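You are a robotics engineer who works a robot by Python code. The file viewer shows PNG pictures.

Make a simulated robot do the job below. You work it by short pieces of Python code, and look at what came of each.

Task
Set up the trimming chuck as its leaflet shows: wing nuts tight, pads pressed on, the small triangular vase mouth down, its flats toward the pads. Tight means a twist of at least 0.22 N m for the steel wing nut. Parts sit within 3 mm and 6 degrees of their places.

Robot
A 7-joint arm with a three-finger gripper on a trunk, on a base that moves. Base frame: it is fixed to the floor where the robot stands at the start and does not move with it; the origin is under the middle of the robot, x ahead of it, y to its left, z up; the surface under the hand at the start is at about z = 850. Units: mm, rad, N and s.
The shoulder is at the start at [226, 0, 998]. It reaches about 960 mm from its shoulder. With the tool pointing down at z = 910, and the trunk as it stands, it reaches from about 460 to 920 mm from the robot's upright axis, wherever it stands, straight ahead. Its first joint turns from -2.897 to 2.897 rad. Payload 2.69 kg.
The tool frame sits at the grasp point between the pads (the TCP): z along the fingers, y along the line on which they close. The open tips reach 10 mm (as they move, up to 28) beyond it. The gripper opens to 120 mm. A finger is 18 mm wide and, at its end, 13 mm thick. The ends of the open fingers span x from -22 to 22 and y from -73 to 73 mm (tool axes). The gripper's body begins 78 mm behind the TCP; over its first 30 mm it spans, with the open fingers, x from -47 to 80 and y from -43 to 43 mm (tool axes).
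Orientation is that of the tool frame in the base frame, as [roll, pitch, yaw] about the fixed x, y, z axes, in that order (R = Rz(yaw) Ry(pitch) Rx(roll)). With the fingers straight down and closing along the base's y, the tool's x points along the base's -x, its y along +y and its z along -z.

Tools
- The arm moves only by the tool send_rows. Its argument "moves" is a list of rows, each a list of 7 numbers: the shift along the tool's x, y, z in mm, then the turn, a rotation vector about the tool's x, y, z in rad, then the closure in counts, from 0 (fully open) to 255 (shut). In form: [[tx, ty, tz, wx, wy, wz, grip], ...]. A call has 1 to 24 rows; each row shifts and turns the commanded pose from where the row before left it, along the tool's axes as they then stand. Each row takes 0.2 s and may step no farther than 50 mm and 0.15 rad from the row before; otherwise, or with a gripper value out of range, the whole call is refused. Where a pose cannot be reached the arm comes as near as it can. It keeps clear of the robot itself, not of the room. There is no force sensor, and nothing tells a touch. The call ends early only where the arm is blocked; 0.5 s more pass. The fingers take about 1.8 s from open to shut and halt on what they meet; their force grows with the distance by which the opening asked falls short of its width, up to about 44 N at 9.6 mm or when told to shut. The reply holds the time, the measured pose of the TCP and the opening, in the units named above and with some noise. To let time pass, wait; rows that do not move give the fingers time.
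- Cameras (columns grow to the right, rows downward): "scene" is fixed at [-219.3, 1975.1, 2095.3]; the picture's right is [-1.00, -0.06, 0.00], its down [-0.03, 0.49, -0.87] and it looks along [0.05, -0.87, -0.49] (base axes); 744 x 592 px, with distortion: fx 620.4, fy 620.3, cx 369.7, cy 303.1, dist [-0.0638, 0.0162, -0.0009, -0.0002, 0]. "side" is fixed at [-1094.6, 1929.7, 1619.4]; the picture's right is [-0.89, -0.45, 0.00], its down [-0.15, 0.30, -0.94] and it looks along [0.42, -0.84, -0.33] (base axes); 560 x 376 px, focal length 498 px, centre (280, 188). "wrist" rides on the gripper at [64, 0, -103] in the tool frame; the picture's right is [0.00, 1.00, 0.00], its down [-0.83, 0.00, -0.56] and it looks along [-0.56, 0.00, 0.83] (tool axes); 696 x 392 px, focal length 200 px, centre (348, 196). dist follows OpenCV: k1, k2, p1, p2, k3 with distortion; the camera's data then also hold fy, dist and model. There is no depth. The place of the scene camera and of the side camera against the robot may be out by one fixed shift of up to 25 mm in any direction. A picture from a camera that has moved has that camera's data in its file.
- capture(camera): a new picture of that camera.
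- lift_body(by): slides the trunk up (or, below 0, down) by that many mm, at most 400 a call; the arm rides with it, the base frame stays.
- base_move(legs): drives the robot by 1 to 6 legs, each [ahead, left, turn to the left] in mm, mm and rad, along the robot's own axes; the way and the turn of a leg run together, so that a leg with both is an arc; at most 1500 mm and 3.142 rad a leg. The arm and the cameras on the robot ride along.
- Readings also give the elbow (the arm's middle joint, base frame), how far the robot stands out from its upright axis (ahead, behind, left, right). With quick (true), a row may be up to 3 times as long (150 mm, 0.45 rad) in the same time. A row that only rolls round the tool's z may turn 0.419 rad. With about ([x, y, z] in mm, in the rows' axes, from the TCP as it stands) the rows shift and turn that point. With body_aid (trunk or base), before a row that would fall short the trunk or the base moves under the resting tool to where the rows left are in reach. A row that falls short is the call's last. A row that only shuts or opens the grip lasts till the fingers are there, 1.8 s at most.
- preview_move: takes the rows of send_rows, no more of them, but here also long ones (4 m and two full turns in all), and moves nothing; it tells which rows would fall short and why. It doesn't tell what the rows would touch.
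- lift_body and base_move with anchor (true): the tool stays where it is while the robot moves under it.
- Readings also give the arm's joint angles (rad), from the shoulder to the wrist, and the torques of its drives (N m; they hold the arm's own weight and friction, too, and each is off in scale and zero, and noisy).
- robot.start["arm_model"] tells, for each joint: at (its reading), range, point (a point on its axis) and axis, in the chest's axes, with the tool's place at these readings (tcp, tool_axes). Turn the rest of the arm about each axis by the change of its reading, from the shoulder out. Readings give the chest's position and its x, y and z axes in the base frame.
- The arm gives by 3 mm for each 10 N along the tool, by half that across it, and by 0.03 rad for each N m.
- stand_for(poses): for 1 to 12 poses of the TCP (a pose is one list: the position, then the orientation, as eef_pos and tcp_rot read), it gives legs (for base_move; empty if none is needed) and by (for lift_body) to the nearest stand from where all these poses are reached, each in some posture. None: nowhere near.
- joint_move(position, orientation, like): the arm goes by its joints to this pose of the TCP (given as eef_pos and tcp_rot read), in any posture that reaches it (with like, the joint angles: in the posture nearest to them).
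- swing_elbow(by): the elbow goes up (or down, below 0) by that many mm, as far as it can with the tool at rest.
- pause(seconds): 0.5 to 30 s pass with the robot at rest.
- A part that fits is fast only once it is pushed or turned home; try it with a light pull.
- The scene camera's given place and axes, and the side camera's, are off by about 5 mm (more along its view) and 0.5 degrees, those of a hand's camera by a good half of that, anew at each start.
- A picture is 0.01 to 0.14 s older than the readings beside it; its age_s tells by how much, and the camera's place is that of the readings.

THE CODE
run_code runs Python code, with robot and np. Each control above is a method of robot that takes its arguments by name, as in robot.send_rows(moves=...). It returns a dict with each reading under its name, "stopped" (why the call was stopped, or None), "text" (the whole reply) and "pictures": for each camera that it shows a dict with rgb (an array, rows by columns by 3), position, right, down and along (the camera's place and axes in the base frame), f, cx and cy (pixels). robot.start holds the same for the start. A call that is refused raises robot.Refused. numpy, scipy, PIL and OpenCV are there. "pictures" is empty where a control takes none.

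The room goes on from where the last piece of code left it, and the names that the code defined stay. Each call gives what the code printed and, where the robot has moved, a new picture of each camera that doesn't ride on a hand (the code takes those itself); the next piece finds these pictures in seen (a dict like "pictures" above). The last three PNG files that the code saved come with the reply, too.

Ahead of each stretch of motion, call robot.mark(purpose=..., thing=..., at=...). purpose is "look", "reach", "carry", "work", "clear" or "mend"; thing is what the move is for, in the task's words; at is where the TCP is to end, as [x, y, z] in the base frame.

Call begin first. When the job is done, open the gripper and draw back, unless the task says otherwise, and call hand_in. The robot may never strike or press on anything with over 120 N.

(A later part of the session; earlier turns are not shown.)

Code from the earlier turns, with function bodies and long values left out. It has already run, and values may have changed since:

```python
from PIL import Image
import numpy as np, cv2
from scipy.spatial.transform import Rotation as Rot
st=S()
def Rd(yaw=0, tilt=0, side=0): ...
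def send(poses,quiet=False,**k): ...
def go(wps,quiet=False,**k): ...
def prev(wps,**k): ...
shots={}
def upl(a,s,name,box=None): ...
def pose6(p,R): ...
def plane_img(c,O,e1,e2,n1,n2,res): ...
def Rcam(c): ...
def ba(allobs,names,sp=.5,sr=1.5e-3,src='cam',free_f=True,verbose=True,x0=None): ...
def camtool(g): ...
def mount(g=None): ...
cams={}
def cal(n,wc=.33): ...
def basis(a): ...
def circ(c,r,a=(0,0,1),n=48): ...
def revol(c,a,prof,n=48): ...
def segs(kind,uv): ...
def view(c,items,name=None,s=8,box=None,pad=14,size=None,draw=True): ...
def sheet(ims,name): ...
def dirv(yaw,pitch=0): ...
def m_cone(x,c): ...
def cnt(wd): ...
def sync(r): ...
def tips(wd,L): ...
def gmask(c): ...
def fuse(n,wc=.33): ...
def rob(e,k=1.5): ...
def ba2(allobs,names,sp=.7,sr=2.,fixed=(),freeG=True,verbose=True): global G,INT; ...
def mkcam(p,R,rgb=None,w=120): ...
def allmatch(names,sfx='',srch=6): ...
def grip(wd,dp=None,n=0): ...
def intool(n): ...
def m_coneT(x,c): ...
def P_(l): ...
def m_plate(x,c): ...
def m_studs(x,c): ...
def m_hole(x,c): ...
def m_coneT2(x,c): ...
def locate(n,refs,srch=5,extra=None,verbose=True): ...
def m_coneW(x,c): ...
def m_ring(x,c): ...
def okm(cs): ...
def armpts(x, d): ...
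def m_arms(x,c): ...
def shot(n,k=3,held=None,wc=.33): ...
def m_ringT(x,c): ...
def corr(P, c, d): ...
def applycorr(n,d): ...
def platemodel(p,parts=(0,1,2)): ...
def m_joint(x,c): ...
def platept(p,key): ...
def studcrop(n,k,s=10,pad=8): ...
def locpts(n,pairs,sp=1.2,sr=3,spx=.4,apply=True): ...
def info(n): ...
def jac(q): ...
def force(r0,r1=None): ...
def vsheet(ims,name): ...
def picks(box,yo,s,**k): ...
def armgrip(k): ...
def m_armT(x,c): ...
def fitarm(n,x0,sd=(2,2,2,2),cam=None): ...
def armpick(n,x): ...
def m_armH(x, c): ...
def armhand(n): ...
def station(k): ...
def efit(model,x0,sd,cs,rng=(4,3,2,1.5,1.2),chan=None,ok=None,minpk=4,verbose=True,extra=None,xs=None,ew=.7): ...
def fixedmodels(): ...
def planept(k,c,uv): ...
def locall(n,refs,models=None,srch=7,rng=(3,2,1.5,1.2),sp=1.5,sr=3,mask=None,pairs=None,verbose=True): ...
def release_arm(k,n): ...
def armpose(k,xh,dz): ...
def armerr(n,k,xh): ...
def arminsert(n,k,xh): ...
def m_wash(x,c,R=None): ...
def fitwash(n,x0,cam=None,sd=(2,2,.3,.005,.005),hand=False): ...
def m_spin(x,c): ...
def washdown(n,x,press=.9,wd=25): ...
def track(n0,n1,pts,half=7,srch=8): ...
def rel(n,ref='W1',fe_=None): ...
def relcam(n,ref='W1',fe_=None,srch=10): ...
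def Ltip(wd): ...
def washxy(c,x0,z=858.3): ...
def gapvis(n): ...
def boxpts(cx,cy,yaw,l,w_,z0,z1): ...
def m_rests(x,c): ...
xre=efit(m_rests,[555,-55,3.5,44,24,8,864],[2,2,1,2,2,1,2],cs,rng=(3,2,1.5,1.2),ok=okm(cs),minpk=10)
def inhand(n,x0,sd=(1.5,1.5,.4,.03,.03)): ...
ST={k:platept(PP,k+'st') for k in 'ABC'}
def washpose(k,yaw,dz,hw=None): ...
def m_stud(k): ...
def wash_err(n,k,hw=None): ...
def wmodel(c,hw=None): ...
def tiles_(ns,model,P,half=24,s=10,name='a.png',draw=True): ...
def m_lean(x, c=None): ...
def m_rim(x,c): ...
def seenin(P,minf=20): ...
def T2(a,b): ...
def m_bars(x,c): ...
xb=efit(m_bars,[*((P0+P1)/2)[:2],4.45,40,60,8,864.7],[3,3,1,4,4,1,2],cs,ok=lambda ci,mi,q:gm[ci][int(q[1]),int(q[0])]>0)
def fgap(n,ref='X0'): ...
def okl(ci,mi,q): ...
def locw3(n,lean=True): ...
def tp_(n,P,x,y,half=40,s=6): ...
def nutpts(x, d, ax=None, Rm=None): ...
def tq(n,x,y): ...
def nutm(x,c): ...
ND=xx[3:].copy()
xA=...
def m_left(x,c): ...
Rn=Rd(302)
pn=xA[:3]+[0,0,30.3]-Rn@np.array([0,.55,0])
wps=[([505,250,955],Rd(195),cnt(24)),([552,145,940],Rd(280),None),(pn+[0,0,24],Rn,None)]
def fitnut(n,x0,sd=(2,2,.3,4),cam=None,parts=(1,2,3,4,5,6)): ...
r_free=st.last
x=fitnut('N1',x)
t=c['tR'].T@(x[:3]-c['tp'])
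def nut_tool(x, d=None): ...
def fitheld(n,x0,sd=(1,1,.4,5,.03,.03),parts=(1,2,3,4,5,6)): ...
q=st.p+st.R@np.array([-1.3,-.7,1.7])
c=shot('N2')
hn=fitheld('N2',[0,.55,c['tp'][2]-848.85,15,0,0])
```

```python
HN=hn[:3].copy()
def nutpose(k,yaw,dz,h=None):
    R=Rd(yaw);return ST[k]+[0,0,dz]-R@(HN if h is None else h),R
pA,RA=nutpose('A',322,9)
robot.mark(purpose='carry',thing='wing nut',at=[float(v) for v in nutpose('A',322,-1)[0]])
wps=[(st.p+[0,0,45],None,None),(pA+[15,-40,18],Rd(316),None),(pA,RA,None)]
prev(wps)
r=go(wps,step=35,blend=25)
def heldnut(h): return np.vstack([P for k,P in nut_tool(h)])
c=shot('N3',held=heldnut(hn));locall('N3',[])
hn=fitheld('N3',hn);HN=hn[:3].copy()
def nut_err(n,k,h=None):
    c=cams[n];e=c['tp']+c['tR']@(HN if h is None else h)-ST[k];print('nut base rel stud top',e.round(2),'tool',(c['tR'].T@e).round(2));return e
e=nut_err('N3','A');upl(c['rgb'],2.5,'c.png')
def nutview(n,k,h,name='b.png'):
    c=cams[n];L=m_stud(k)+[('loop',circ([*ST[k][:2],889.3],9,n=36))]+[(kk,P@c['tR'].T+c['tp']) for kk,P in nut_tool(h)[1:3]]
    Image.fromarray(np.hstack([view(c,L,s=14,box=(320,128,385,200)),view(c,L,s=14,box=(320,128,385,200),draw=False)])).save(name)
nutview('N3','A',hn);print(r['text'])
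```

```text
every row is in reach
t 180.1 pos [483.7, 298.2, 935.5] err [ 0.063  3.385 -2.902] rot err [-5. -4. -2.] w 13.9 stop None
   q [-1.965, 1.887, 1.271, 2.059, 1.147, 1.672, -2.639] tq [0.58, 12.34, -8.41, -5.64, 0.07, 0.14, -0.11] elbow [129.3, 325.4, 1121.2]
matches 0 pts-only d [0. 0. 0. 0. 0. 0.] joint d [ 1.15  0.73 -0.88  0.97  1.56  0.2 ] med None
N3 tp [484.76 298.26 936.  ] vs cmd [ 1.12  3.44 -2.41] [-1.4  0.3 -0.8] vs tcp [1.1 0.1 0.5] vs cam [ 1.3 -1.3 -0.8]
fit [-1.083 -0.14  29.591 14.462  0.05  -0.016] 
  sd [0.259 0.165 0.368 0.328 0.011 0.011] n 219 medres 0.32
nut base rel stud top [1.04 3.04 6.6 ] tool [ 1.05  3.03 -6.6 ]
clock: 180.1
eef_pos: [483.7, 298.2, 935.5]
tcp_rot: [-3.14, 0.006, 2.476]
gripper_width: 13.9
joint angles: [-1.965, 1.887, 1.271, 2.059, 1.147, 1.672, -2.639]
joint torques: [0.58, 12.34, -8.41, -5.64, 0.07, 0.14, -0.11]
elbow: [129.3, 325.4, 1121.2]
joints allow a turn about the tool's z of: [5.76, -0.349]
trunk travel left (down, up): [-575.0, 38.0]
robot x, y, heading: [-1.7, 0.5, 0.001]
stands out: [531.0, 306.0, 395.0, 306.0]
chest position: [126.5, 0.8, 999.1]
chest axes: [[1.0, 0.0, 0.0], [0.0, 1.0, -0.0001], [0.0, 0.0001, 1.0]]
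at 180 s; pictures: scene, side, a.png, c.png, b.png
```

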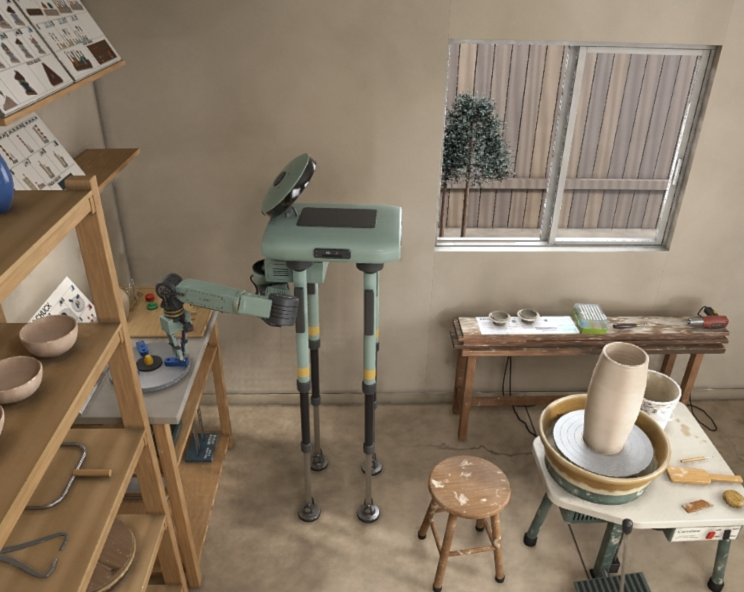

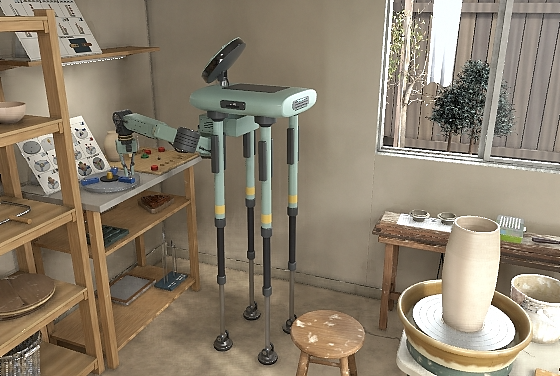

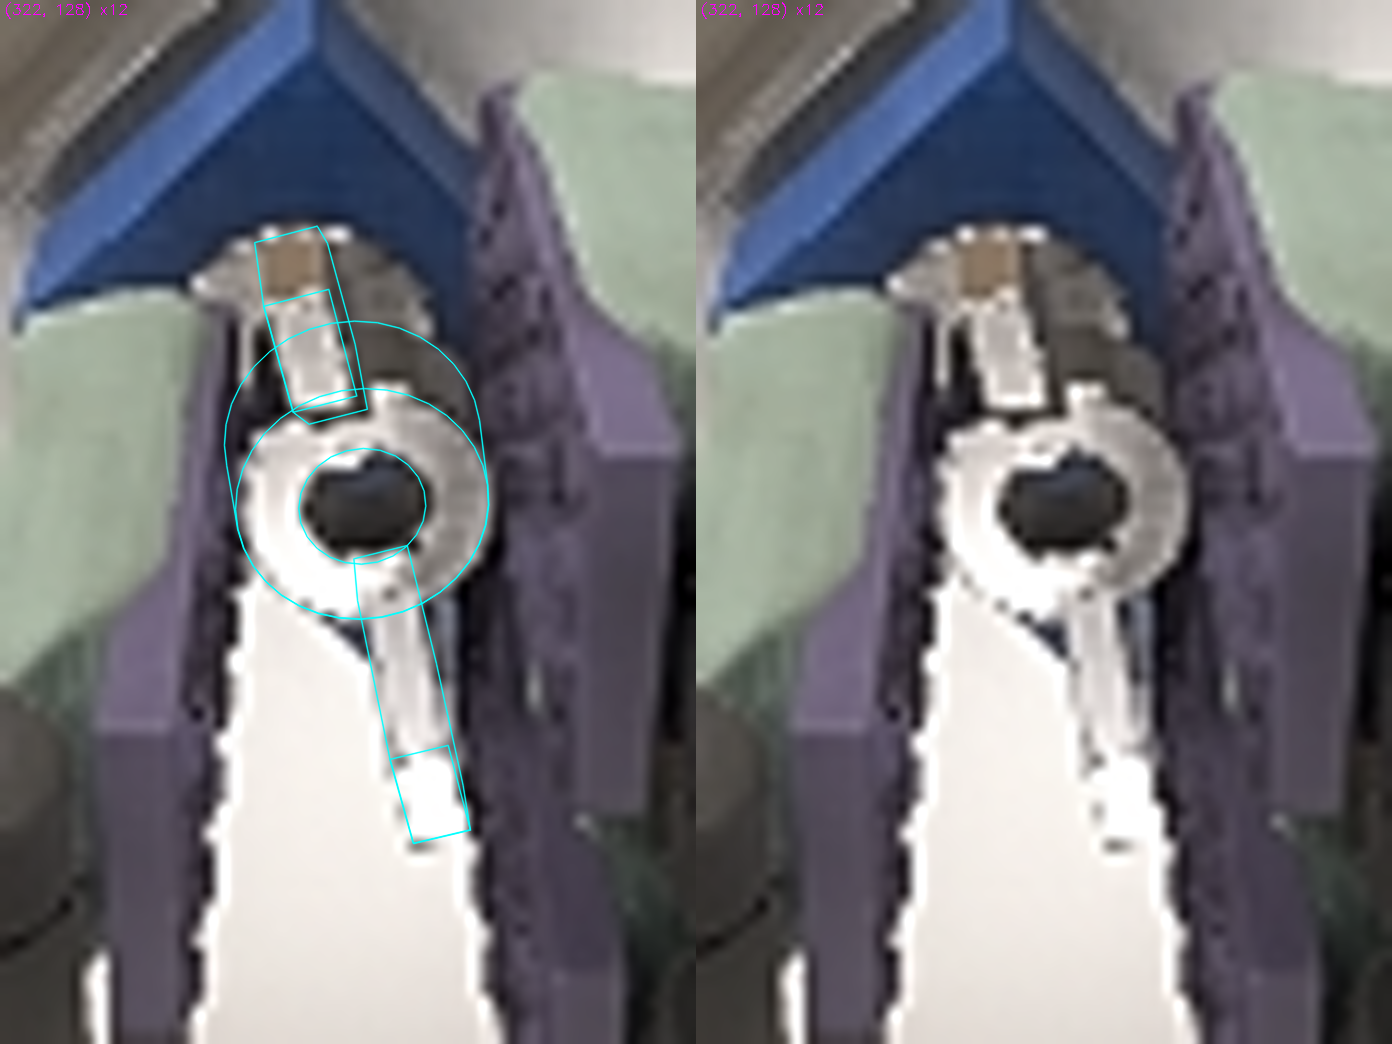

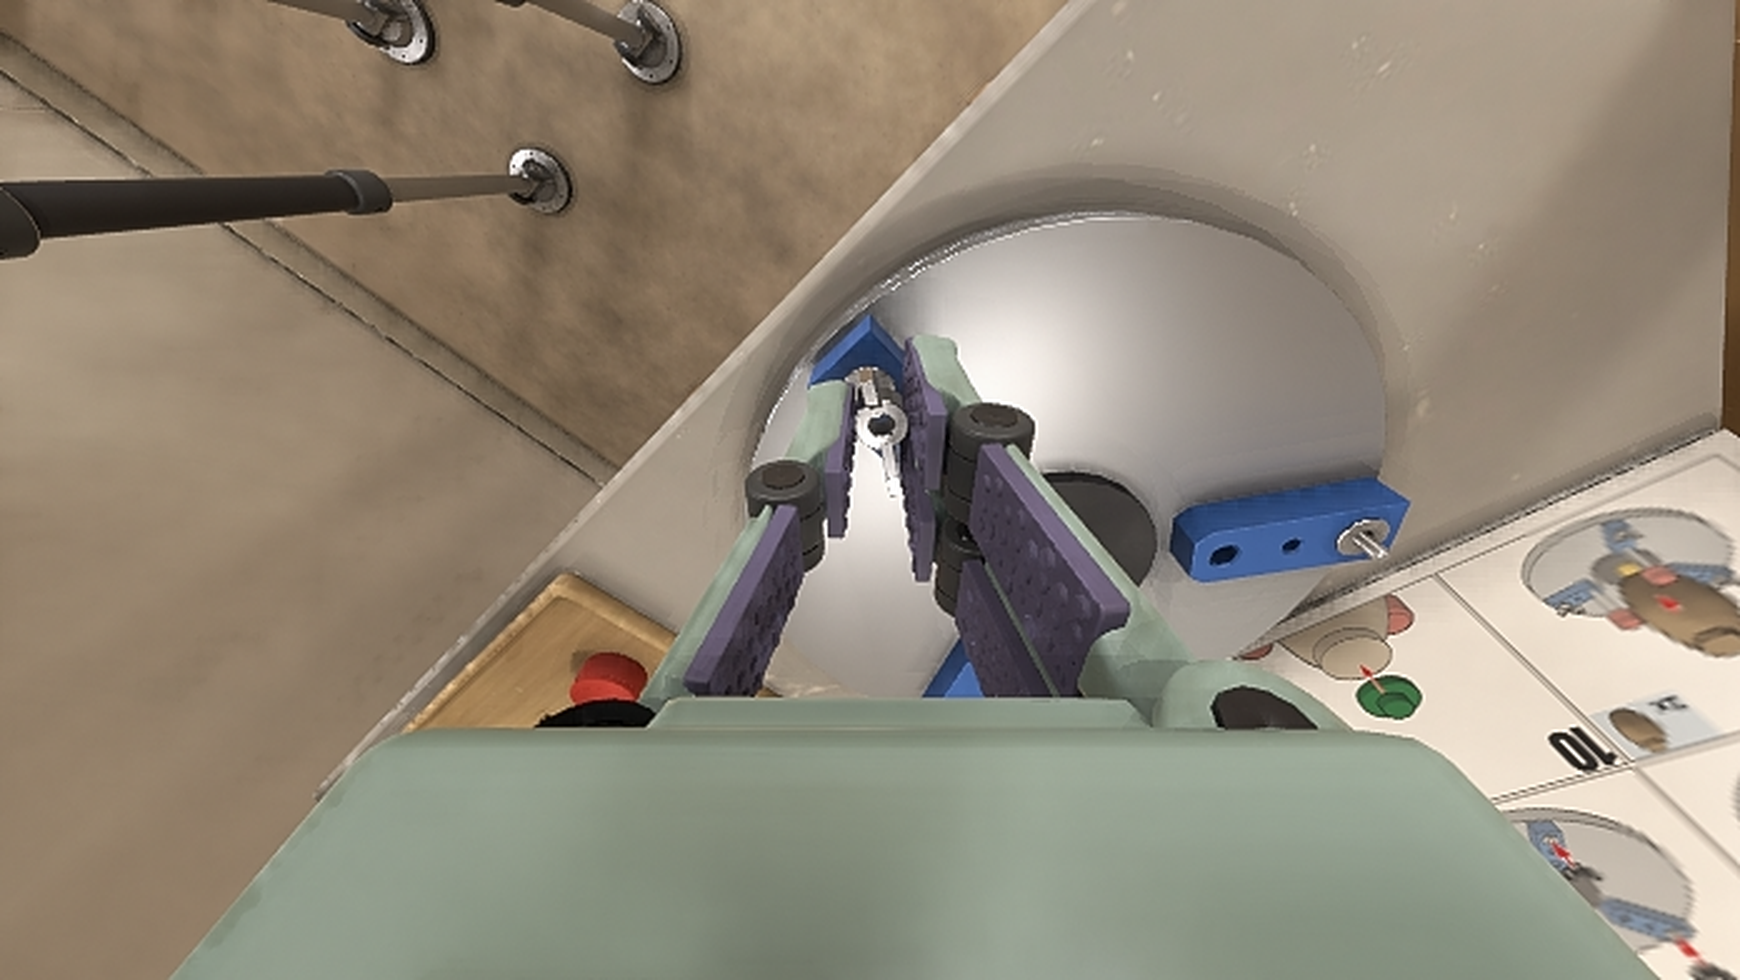

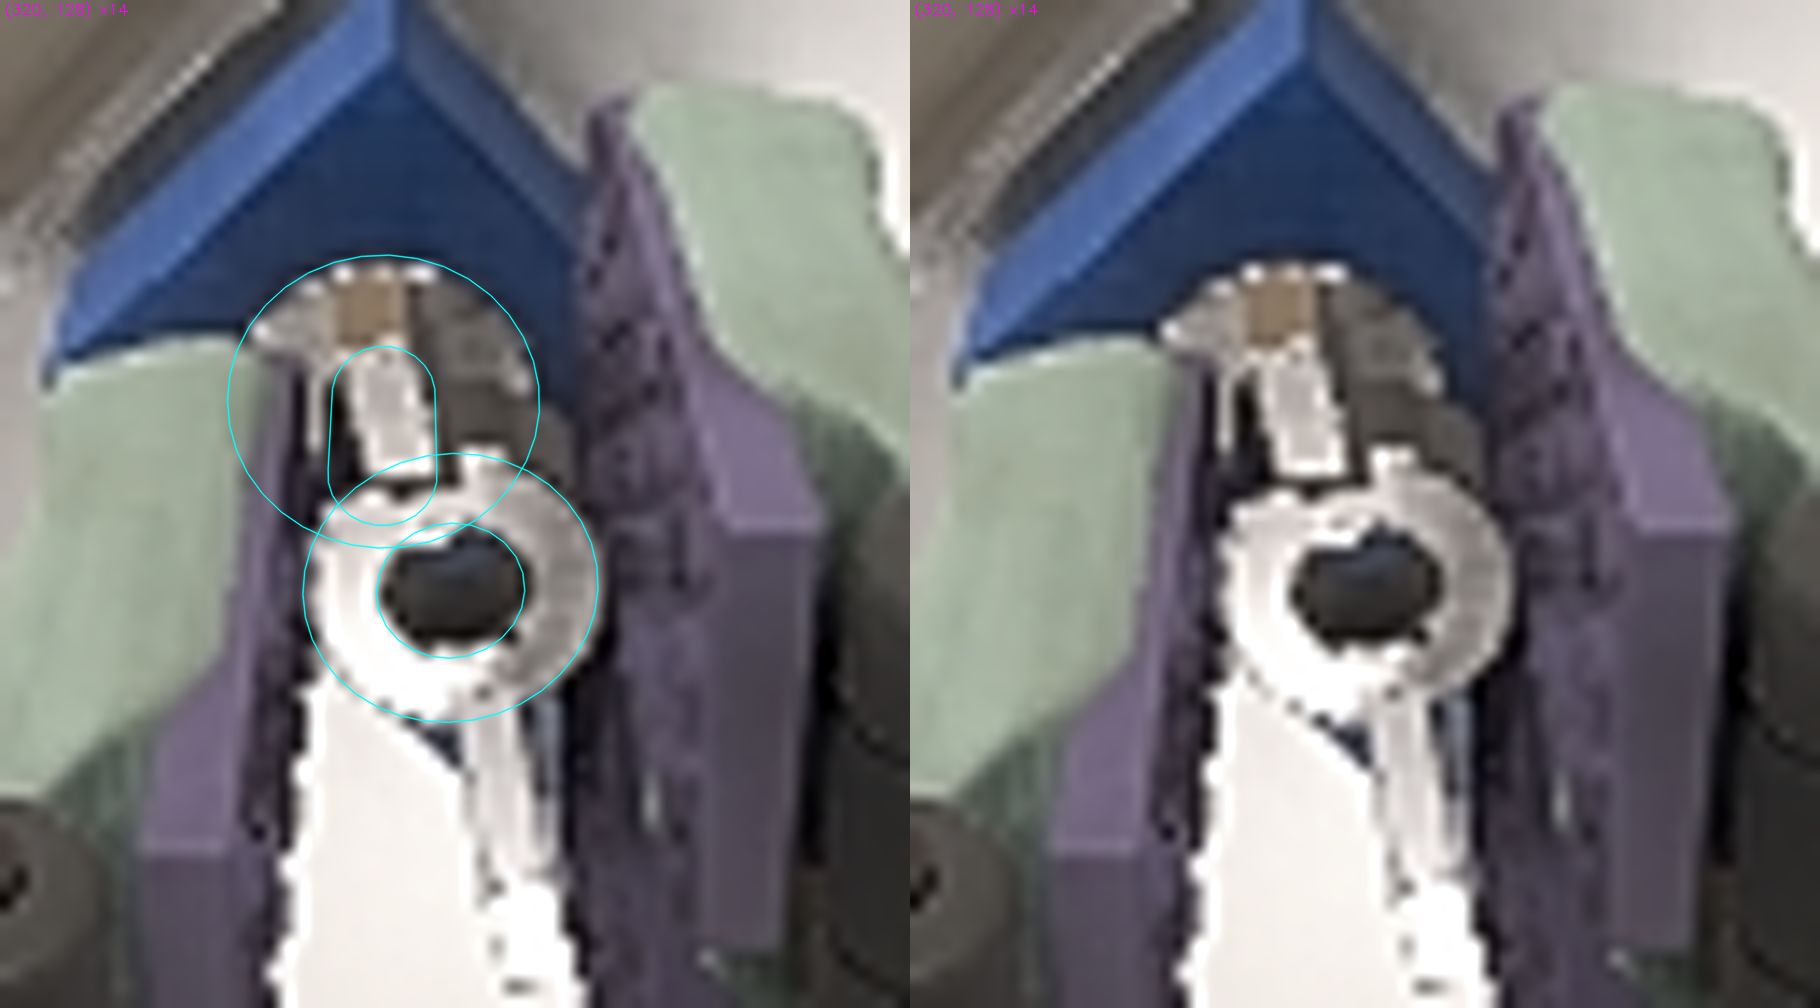

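```python
HN=np.array([-1.0,.05,29.6]);e=nut_err('N3','A')
r=go([(st.p-e+[0,0,1.8],None,None)],step=3)
r_free=st.last
c=shot('N4',held=heldnut(hn));locall('N4',[]);e=nut_err('N4','A');nutview('N4','A',hn)
view(c,fixedmodels(),'a.png',s=3,box=(280,70,600,290));
```

```text
nut base rel stud top [1.09 3.25 6.59] tool [ 1.14  3.22 -6.6 ]
t 181.0 pos [483.7, 294.4, 931.3] err [ 1.153  2.83  -2.311] rot err [-1. -2. -4.] w 13.9 stop None
   q [-1.965, 1.887, 1.276, 2.077, 1.15, 1.662, -2.655] tq [0.39, 11.73, -8.5, -4.88, 0.02, 0.24, -0.16] elbow [129.4, 325.9, 1120.6]
matches 0 pts-only d [0. 0. 0. 0. 0. 0.] joint d [ 1.64  0.18 -0.79  0.68  0.9   1.73] med None
N4 tp [484.95 293.6  931.69] vs cmd [ 2.41  2.03 -1.92] [-0.4  0.4 -0.7] vs tcp [ 1.3 -0.8  0.4] vs cam [ 1.3 -0.7 -0.9]
nut base rel stud top [ 1.28 -1.38  2.28] tool [-1.86 -0.3  -2.28]
at 181 s; pictures: scene, side, b.png, a.png
```

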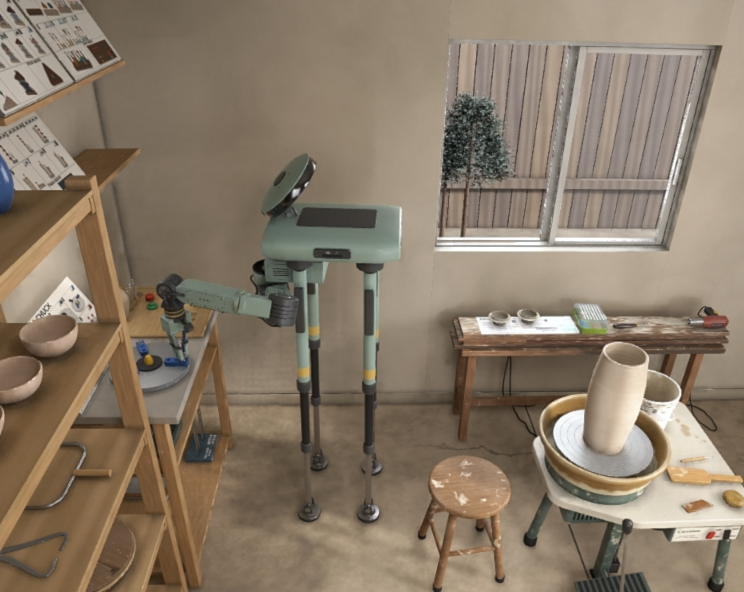

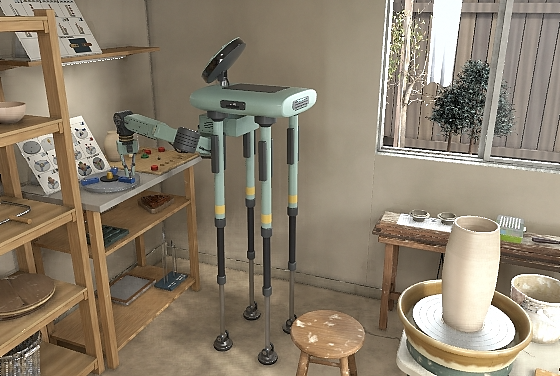

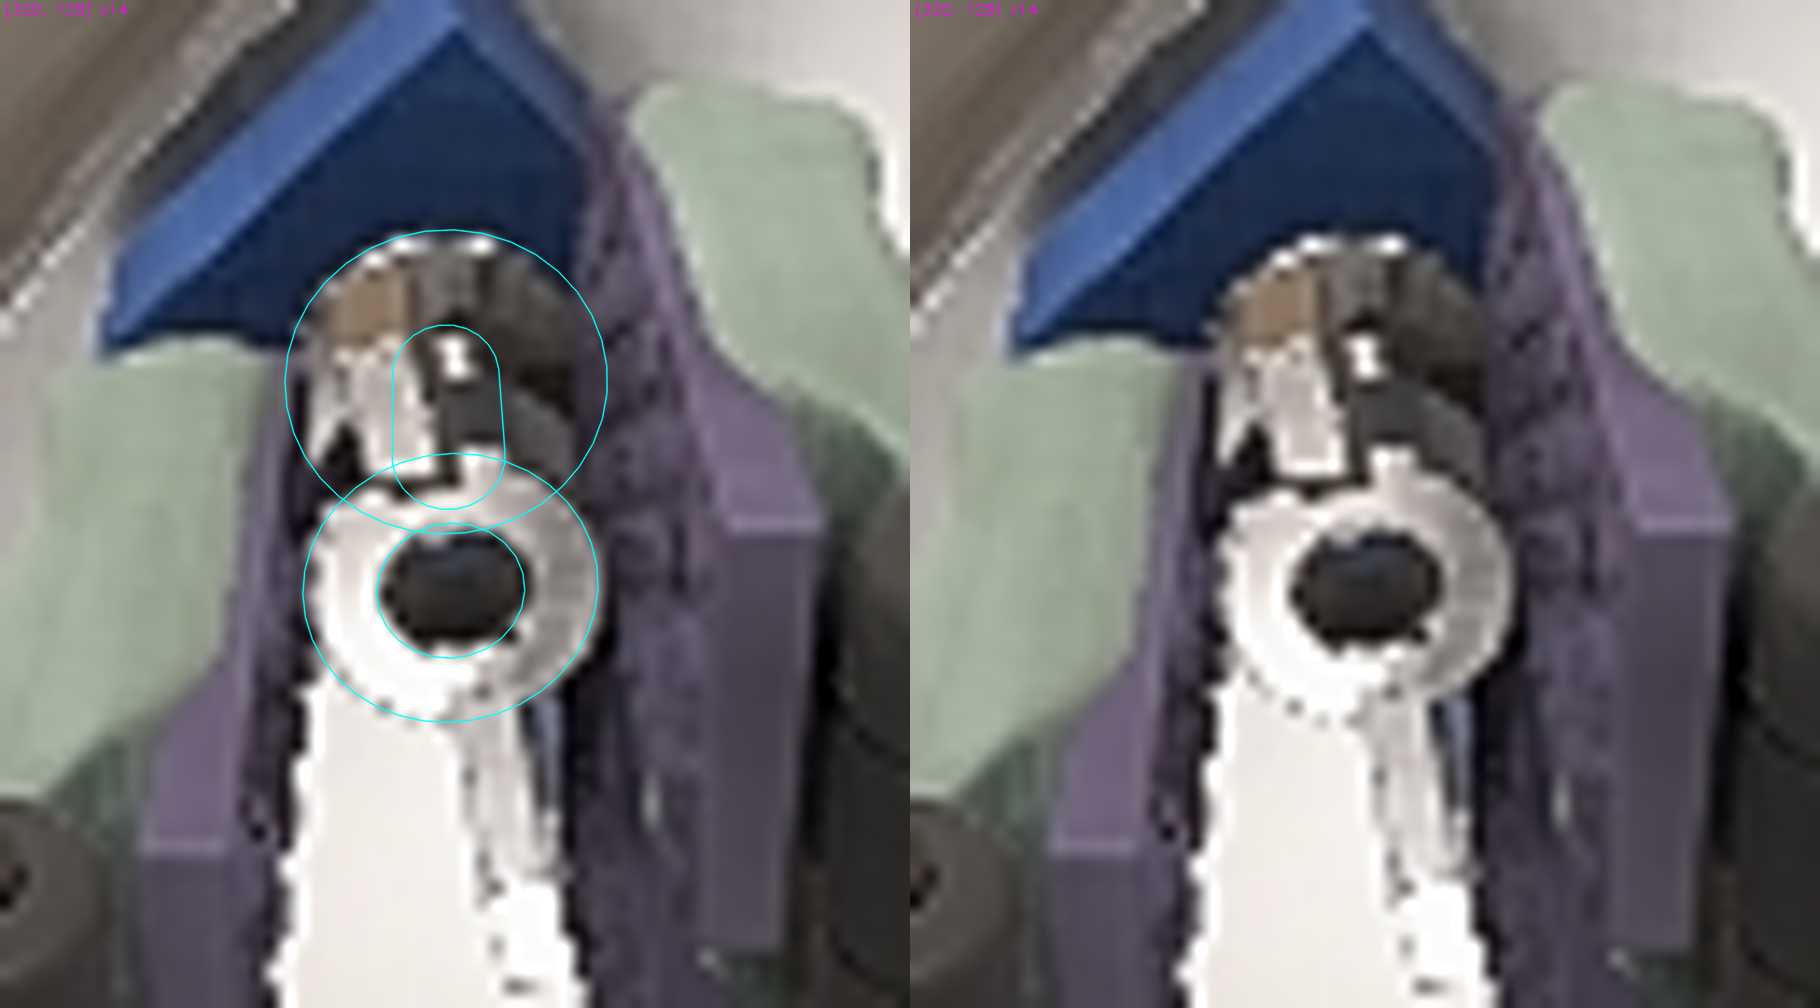

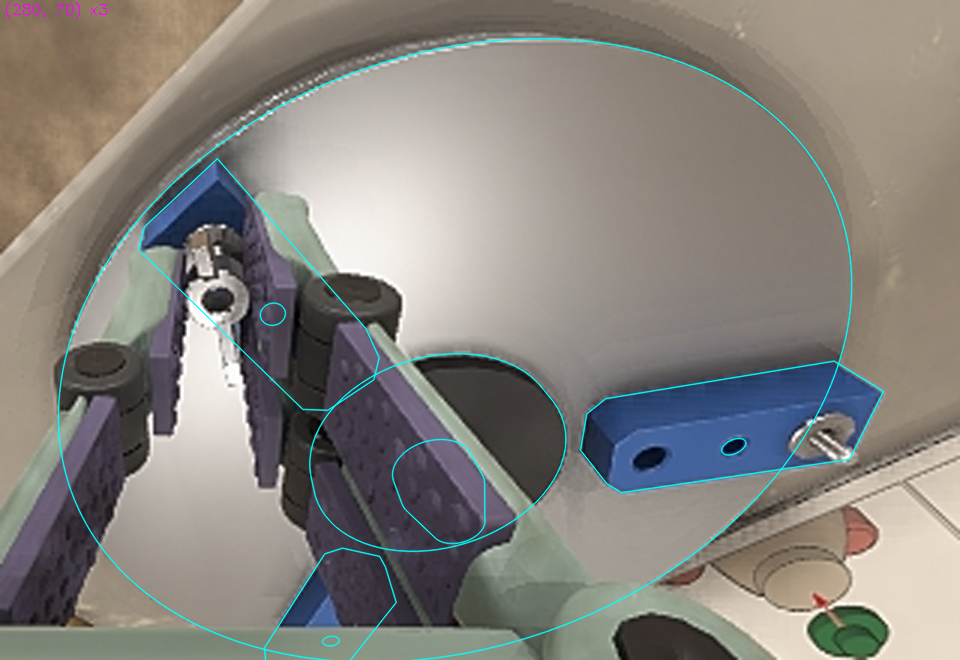

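```python
q=st.p-np.r_[e[:2]*.8,0]
r=send([(q+[0,0,-.8],st.R,238),(q+[0,0,-2.5],st.R,238),(q+[0,0,-4],st.R,238),(q+[0,0,-5.5],st.R,238)])
force(r_free)
c=shot('N5',held=heldnut(hn));locall('N5',[]);h5=fitheld('N5',hn);e=nut_err('N5','A');nutview('N5','A',h5)
```

```text
t 181.9 pos [482.0, 295.0, 930.7] err [0.479 2.327 2.589] rot err [-1. -2. -4.] w 13.9 stop None
   q [-1.97, 1.881, 1.279, 2.082, 1.155, 1.658, -2.651] tq [-0.33, 10.68, -7.32, -4.67, -0.16, 0.33, -0.19] elbow [126.4, 328.0, 1120.2]
  force on hand [0.6 0.2 3. ] dtq [-0.72 -1.05  1.18  0.21 -0.18  0.09 -0.03]
matches 0 pts-only d [0. 0. 0. 0. 0. 0.] joint d [ 1.04 -0.57 -0.47  0.16  0.88  2.95] med None
N5 tp [482.79 293.85 928.95] vs cmd [1.27 1.18 0.84] [-0.4  0.   0.1] vs tcp [ 0.8 -1.2 -1.7] vs cam [ 1.1 -1.7 -0.5]
fit [-0.998  0.017 29.604 14.424  0.042 -0.01 ] 
  sd [0.259 0.165 0.365 0.307 0.011 0.011] n 217 medres 0.29
nut base rel stud top [-0.87 -1.13 -0.45] tool [-0.01 -1.43  0.45]
at 182 s; pictures: scene, side, a.png, b.png
```

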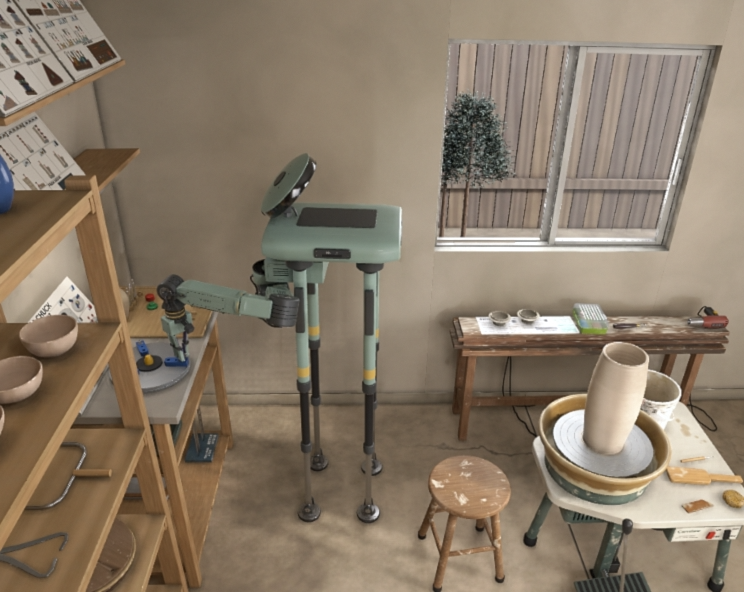

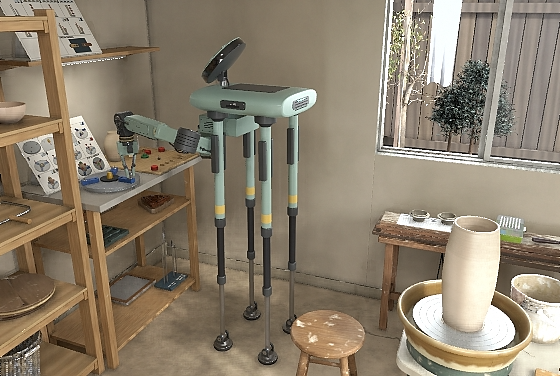

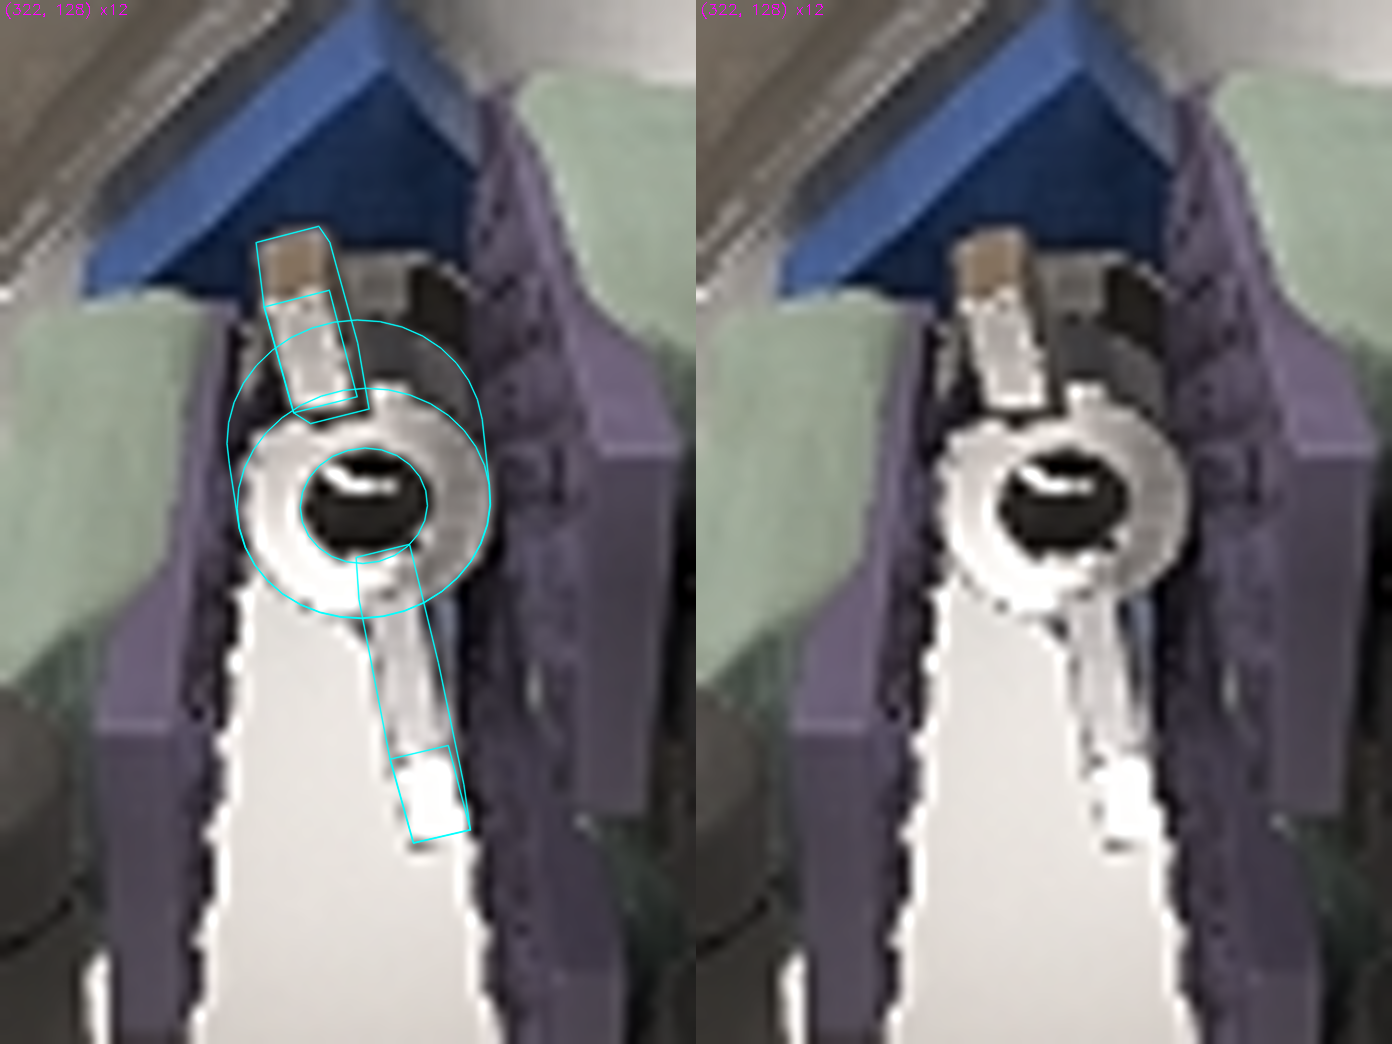

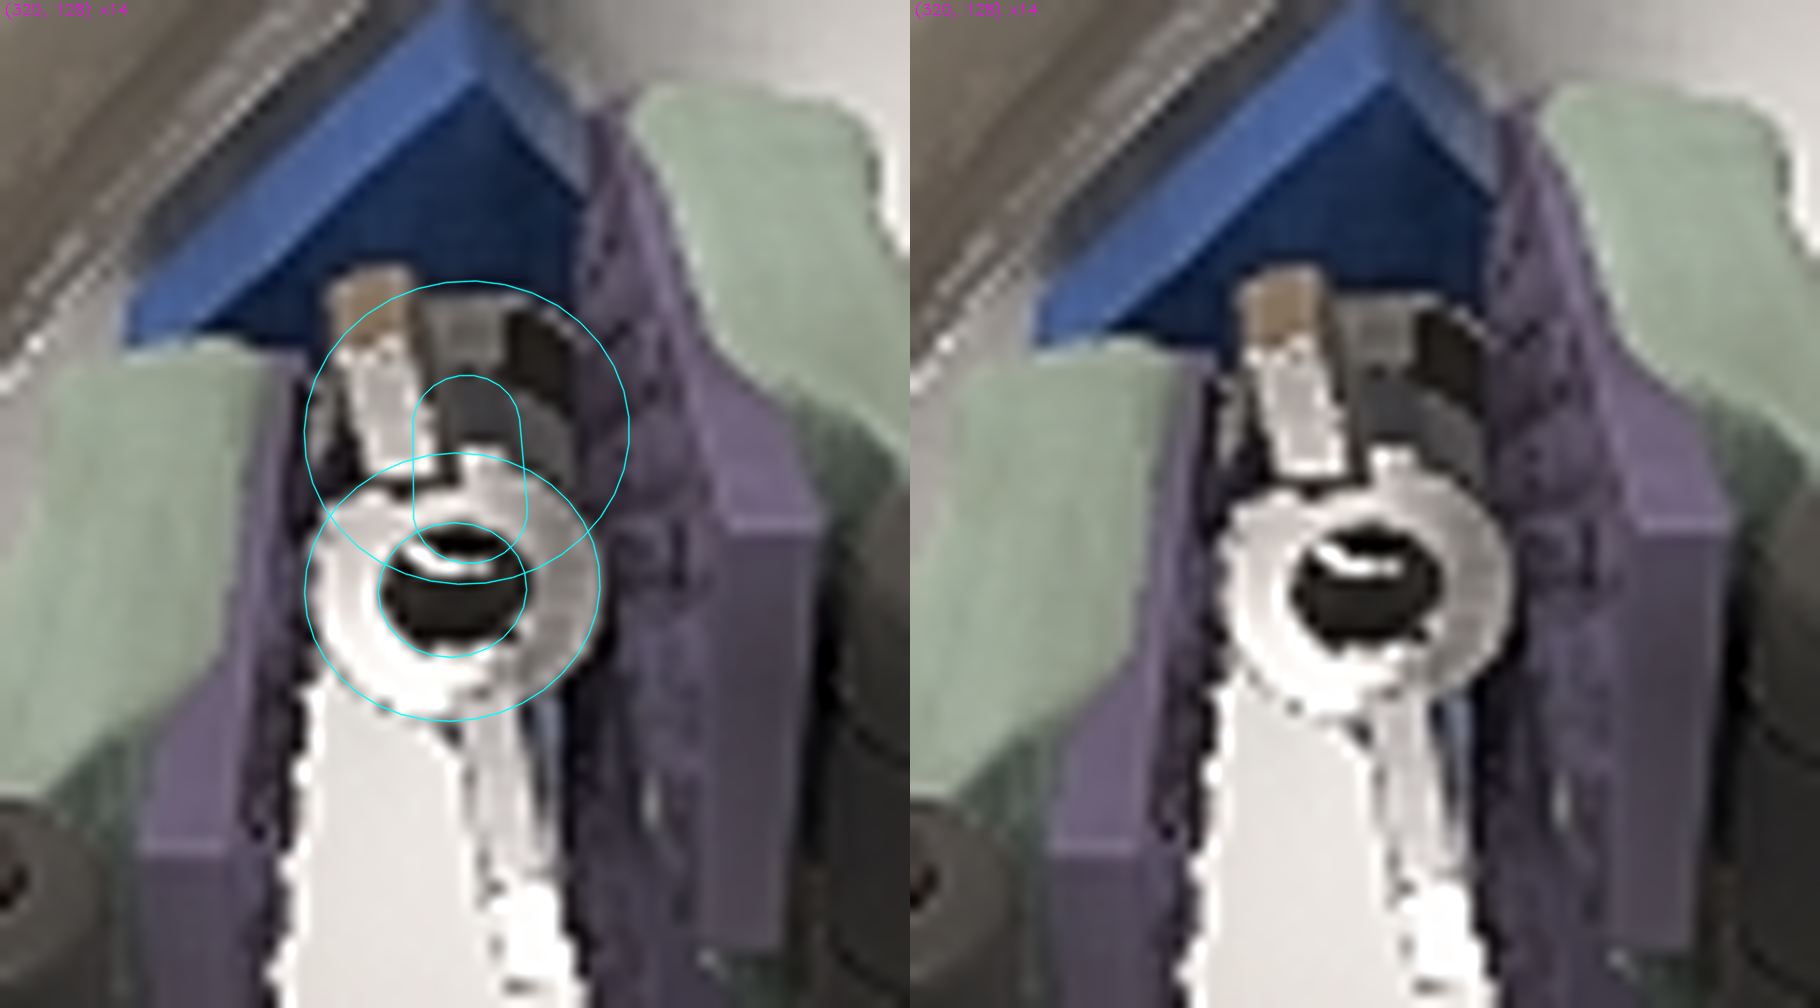

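```python
q=st.p+st.R@np.array([0,1.0,0])
r=send([(q,st.R,238)]*2)
force(r_free)
c=shot('N6',held=heldnut(hn));locall('N6',[]);h5=fitheld('N6',hn);e=nut_err('N6','A');nutview('N6','A',h5)
```

```text
t 182.4 pos [482.4, 295.8, 927.4] err [ 0.264  2.339 -0.711] rot err [-3. -3. -4.] w 13.9 stop None
   q [-1.97, 1.878, 1.285, 2.082, 1.159, 1.655, -2.649] tq [-0.01, 11.96, -7.85, -5.59, 0.2, 0.61, -0.19] elbow [124.9, 325.1, 1115.8]
  force on hand [ 1.3 -1.4  0.3] dtq [-0.4   0.23  0.65 -0.71  0.18  0.37 -0.03]
matches 0 pts-only d [0. 0. 0. 0. 0. 0.] joint d [ 0.92 -0.62 -0.87 -0.12  0.1   1.92] med None
N6 tp [483.09 294.47 926.59] vs cmd [ 0.95  1.01 -1.52] [-2.1 -0.9 -0.3] vs tcp [ 0.7 -1.3 -0.8] vs cam [ 1.1 -1.5 -0.3]
fit [-1.033  0.248 29.648 14.723  0.032 -0.011] 
  sd [0.254 0.156 0.365 0.307 0.011 0.011] n 210 medres 0.27
nut base rel stud top [-0.55 -0.57 -2.81] tool [ 0.09 -0.78  2.81]
at 182 s; pictures: scene, side, a.png, b.png
```

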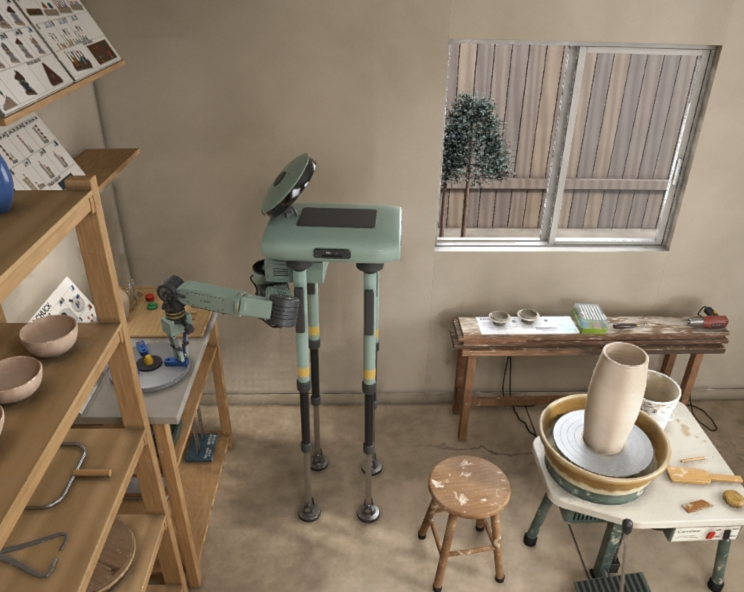

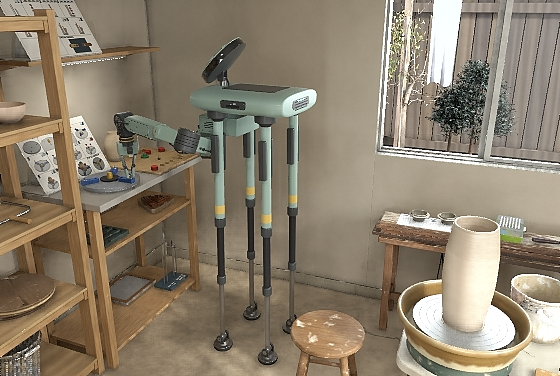

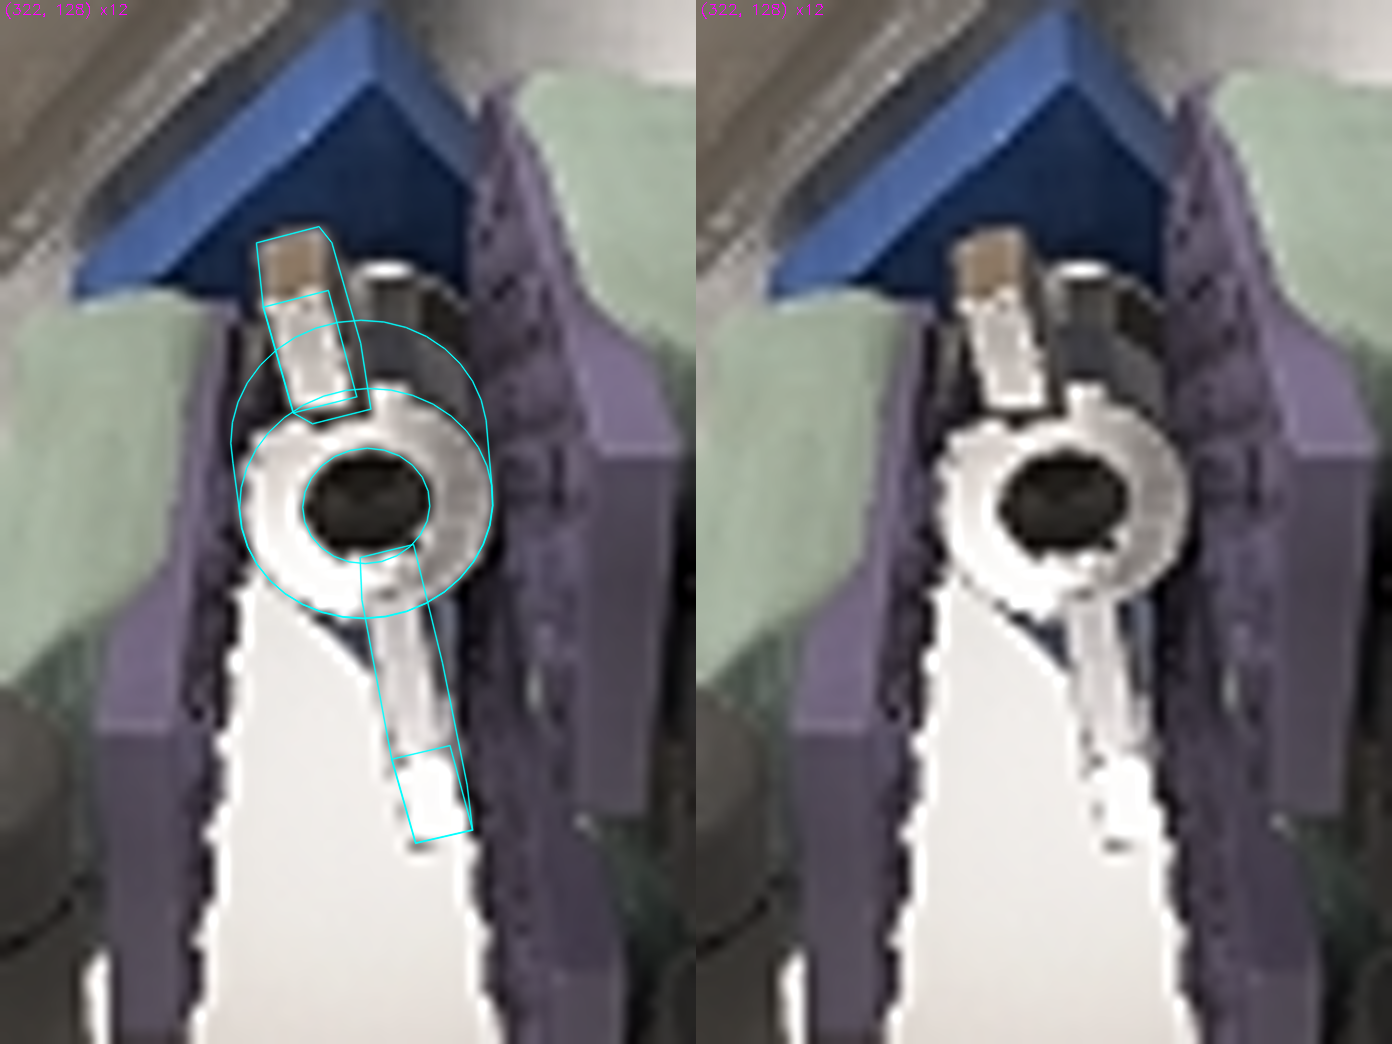

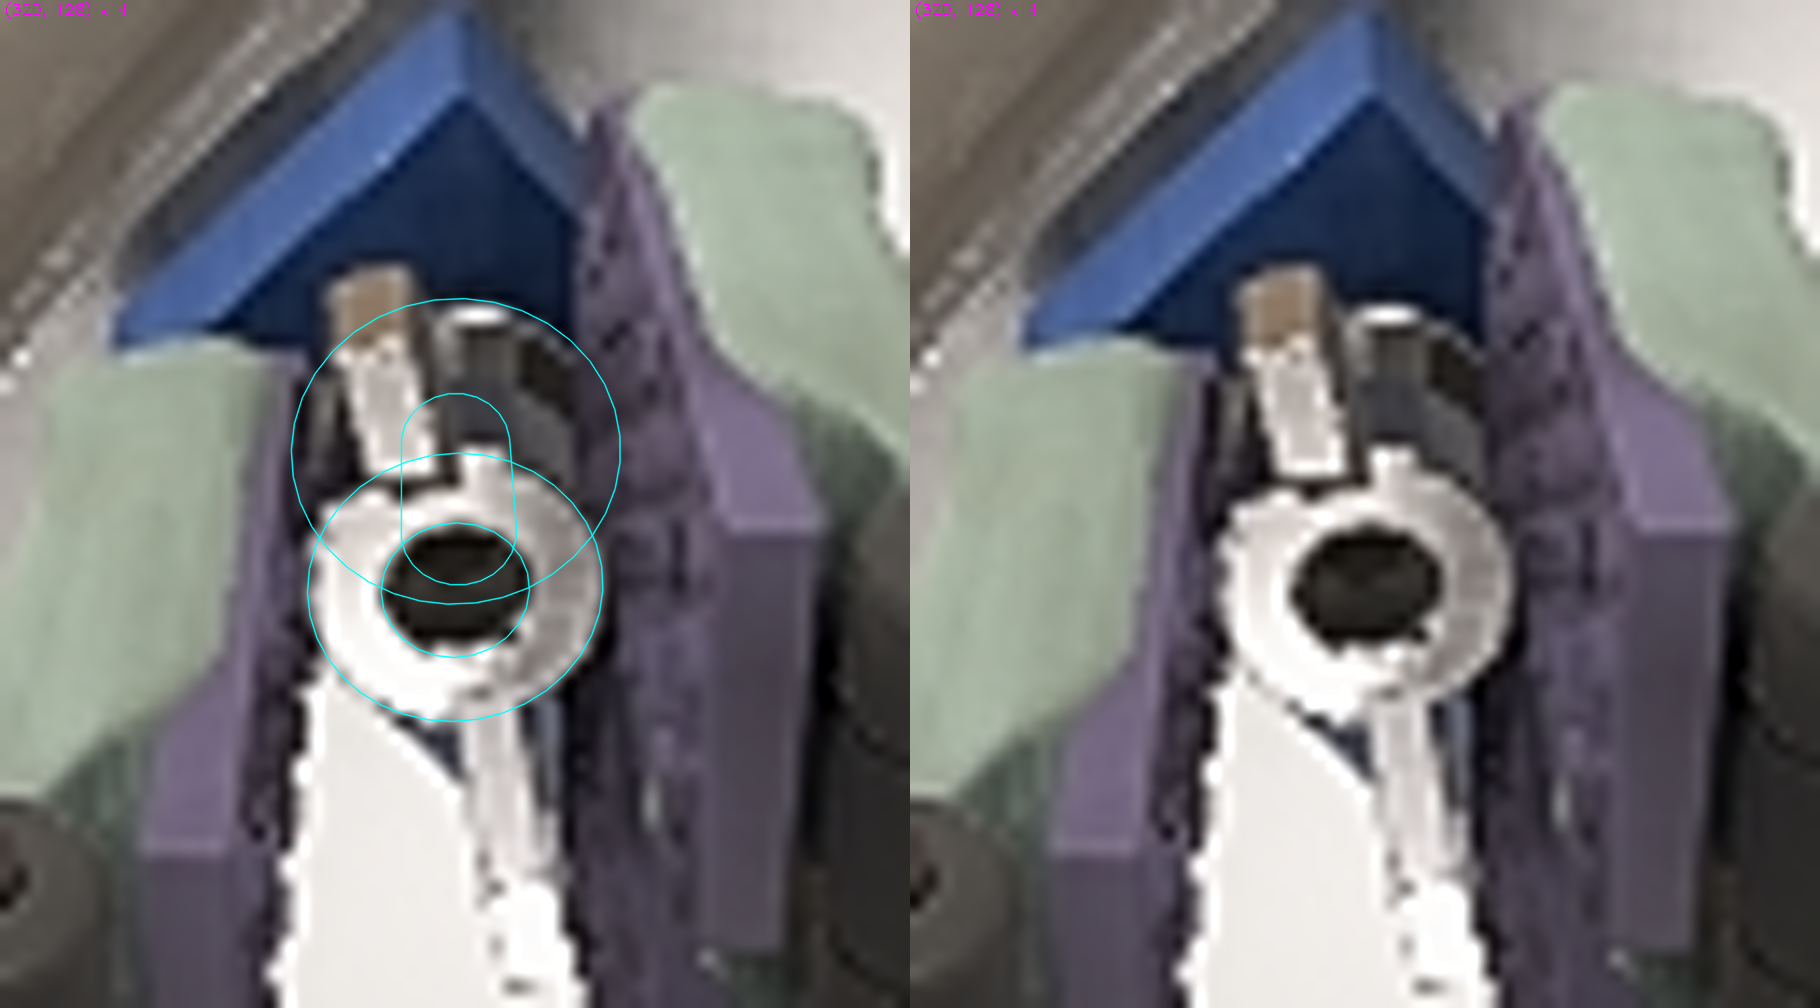

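```python
def nstate(n,k,h,refs=[],show=True):
    c=shot(n,held=heldnut(h));locall(n,refs,verbose=False);s=shots[n]
    h2=fitheld(n,h);e=nut_err(n,k,h2[:3]);print('   true-cmd',(c['tp']-s['cp']).round(2),'rot',(Rot.from_matrix(c['tR']@s['cR'].T).as_rotvec()*1e3).round(1),'tq7',st.last['joint torques'][6])
    if show: nutview(n,k,h2)
    return h2,e
q=st.p+st.R@np.array([0,.3,0])
r=send([(q+[0,0,-1.7],st.R,238),(q+[0,0,-3.5],st.R,238)])
force(r_free);h5,e=nstate('N7','A',hn)
```

```text
t 183.1 pos [482.5, 294.9, 922.7] err [ 0.179  1.202 -1.911] rot err [-1. -2. -4.] w 13.9 stop None
   q [-1.97, 1.876, 1.29, 2.087, 1.166, 1.651, -2.653] tq [-0.46, 10.89, -7.62, -5.4, 0.21, 0.61, -0.14] elbow [127.0, 327.1, 1116.9]
  force on hand [ 1.3 -1.4  1.5] dtq [-0.85 -0.84  0.88 -0.52  0.19  0.37  0.02]
fit [-0.939  0.218 29.613 14.832  0.029 -0.007] 
  sd [0.254 0.167 0.362 0.304 0.011 0.01 ] n 207 medres 0.25
nut base rel stud top [ 0.01 -0.49 -5.89] tool [-0.31 -0.38  5.89]
   true-cmd [ 1.26  0.6  -1.08] rot [ 0.4 -1.2 -1.2] tq7 -0.14
at 183 s; pictures: scene, side, a.png, b.png
```

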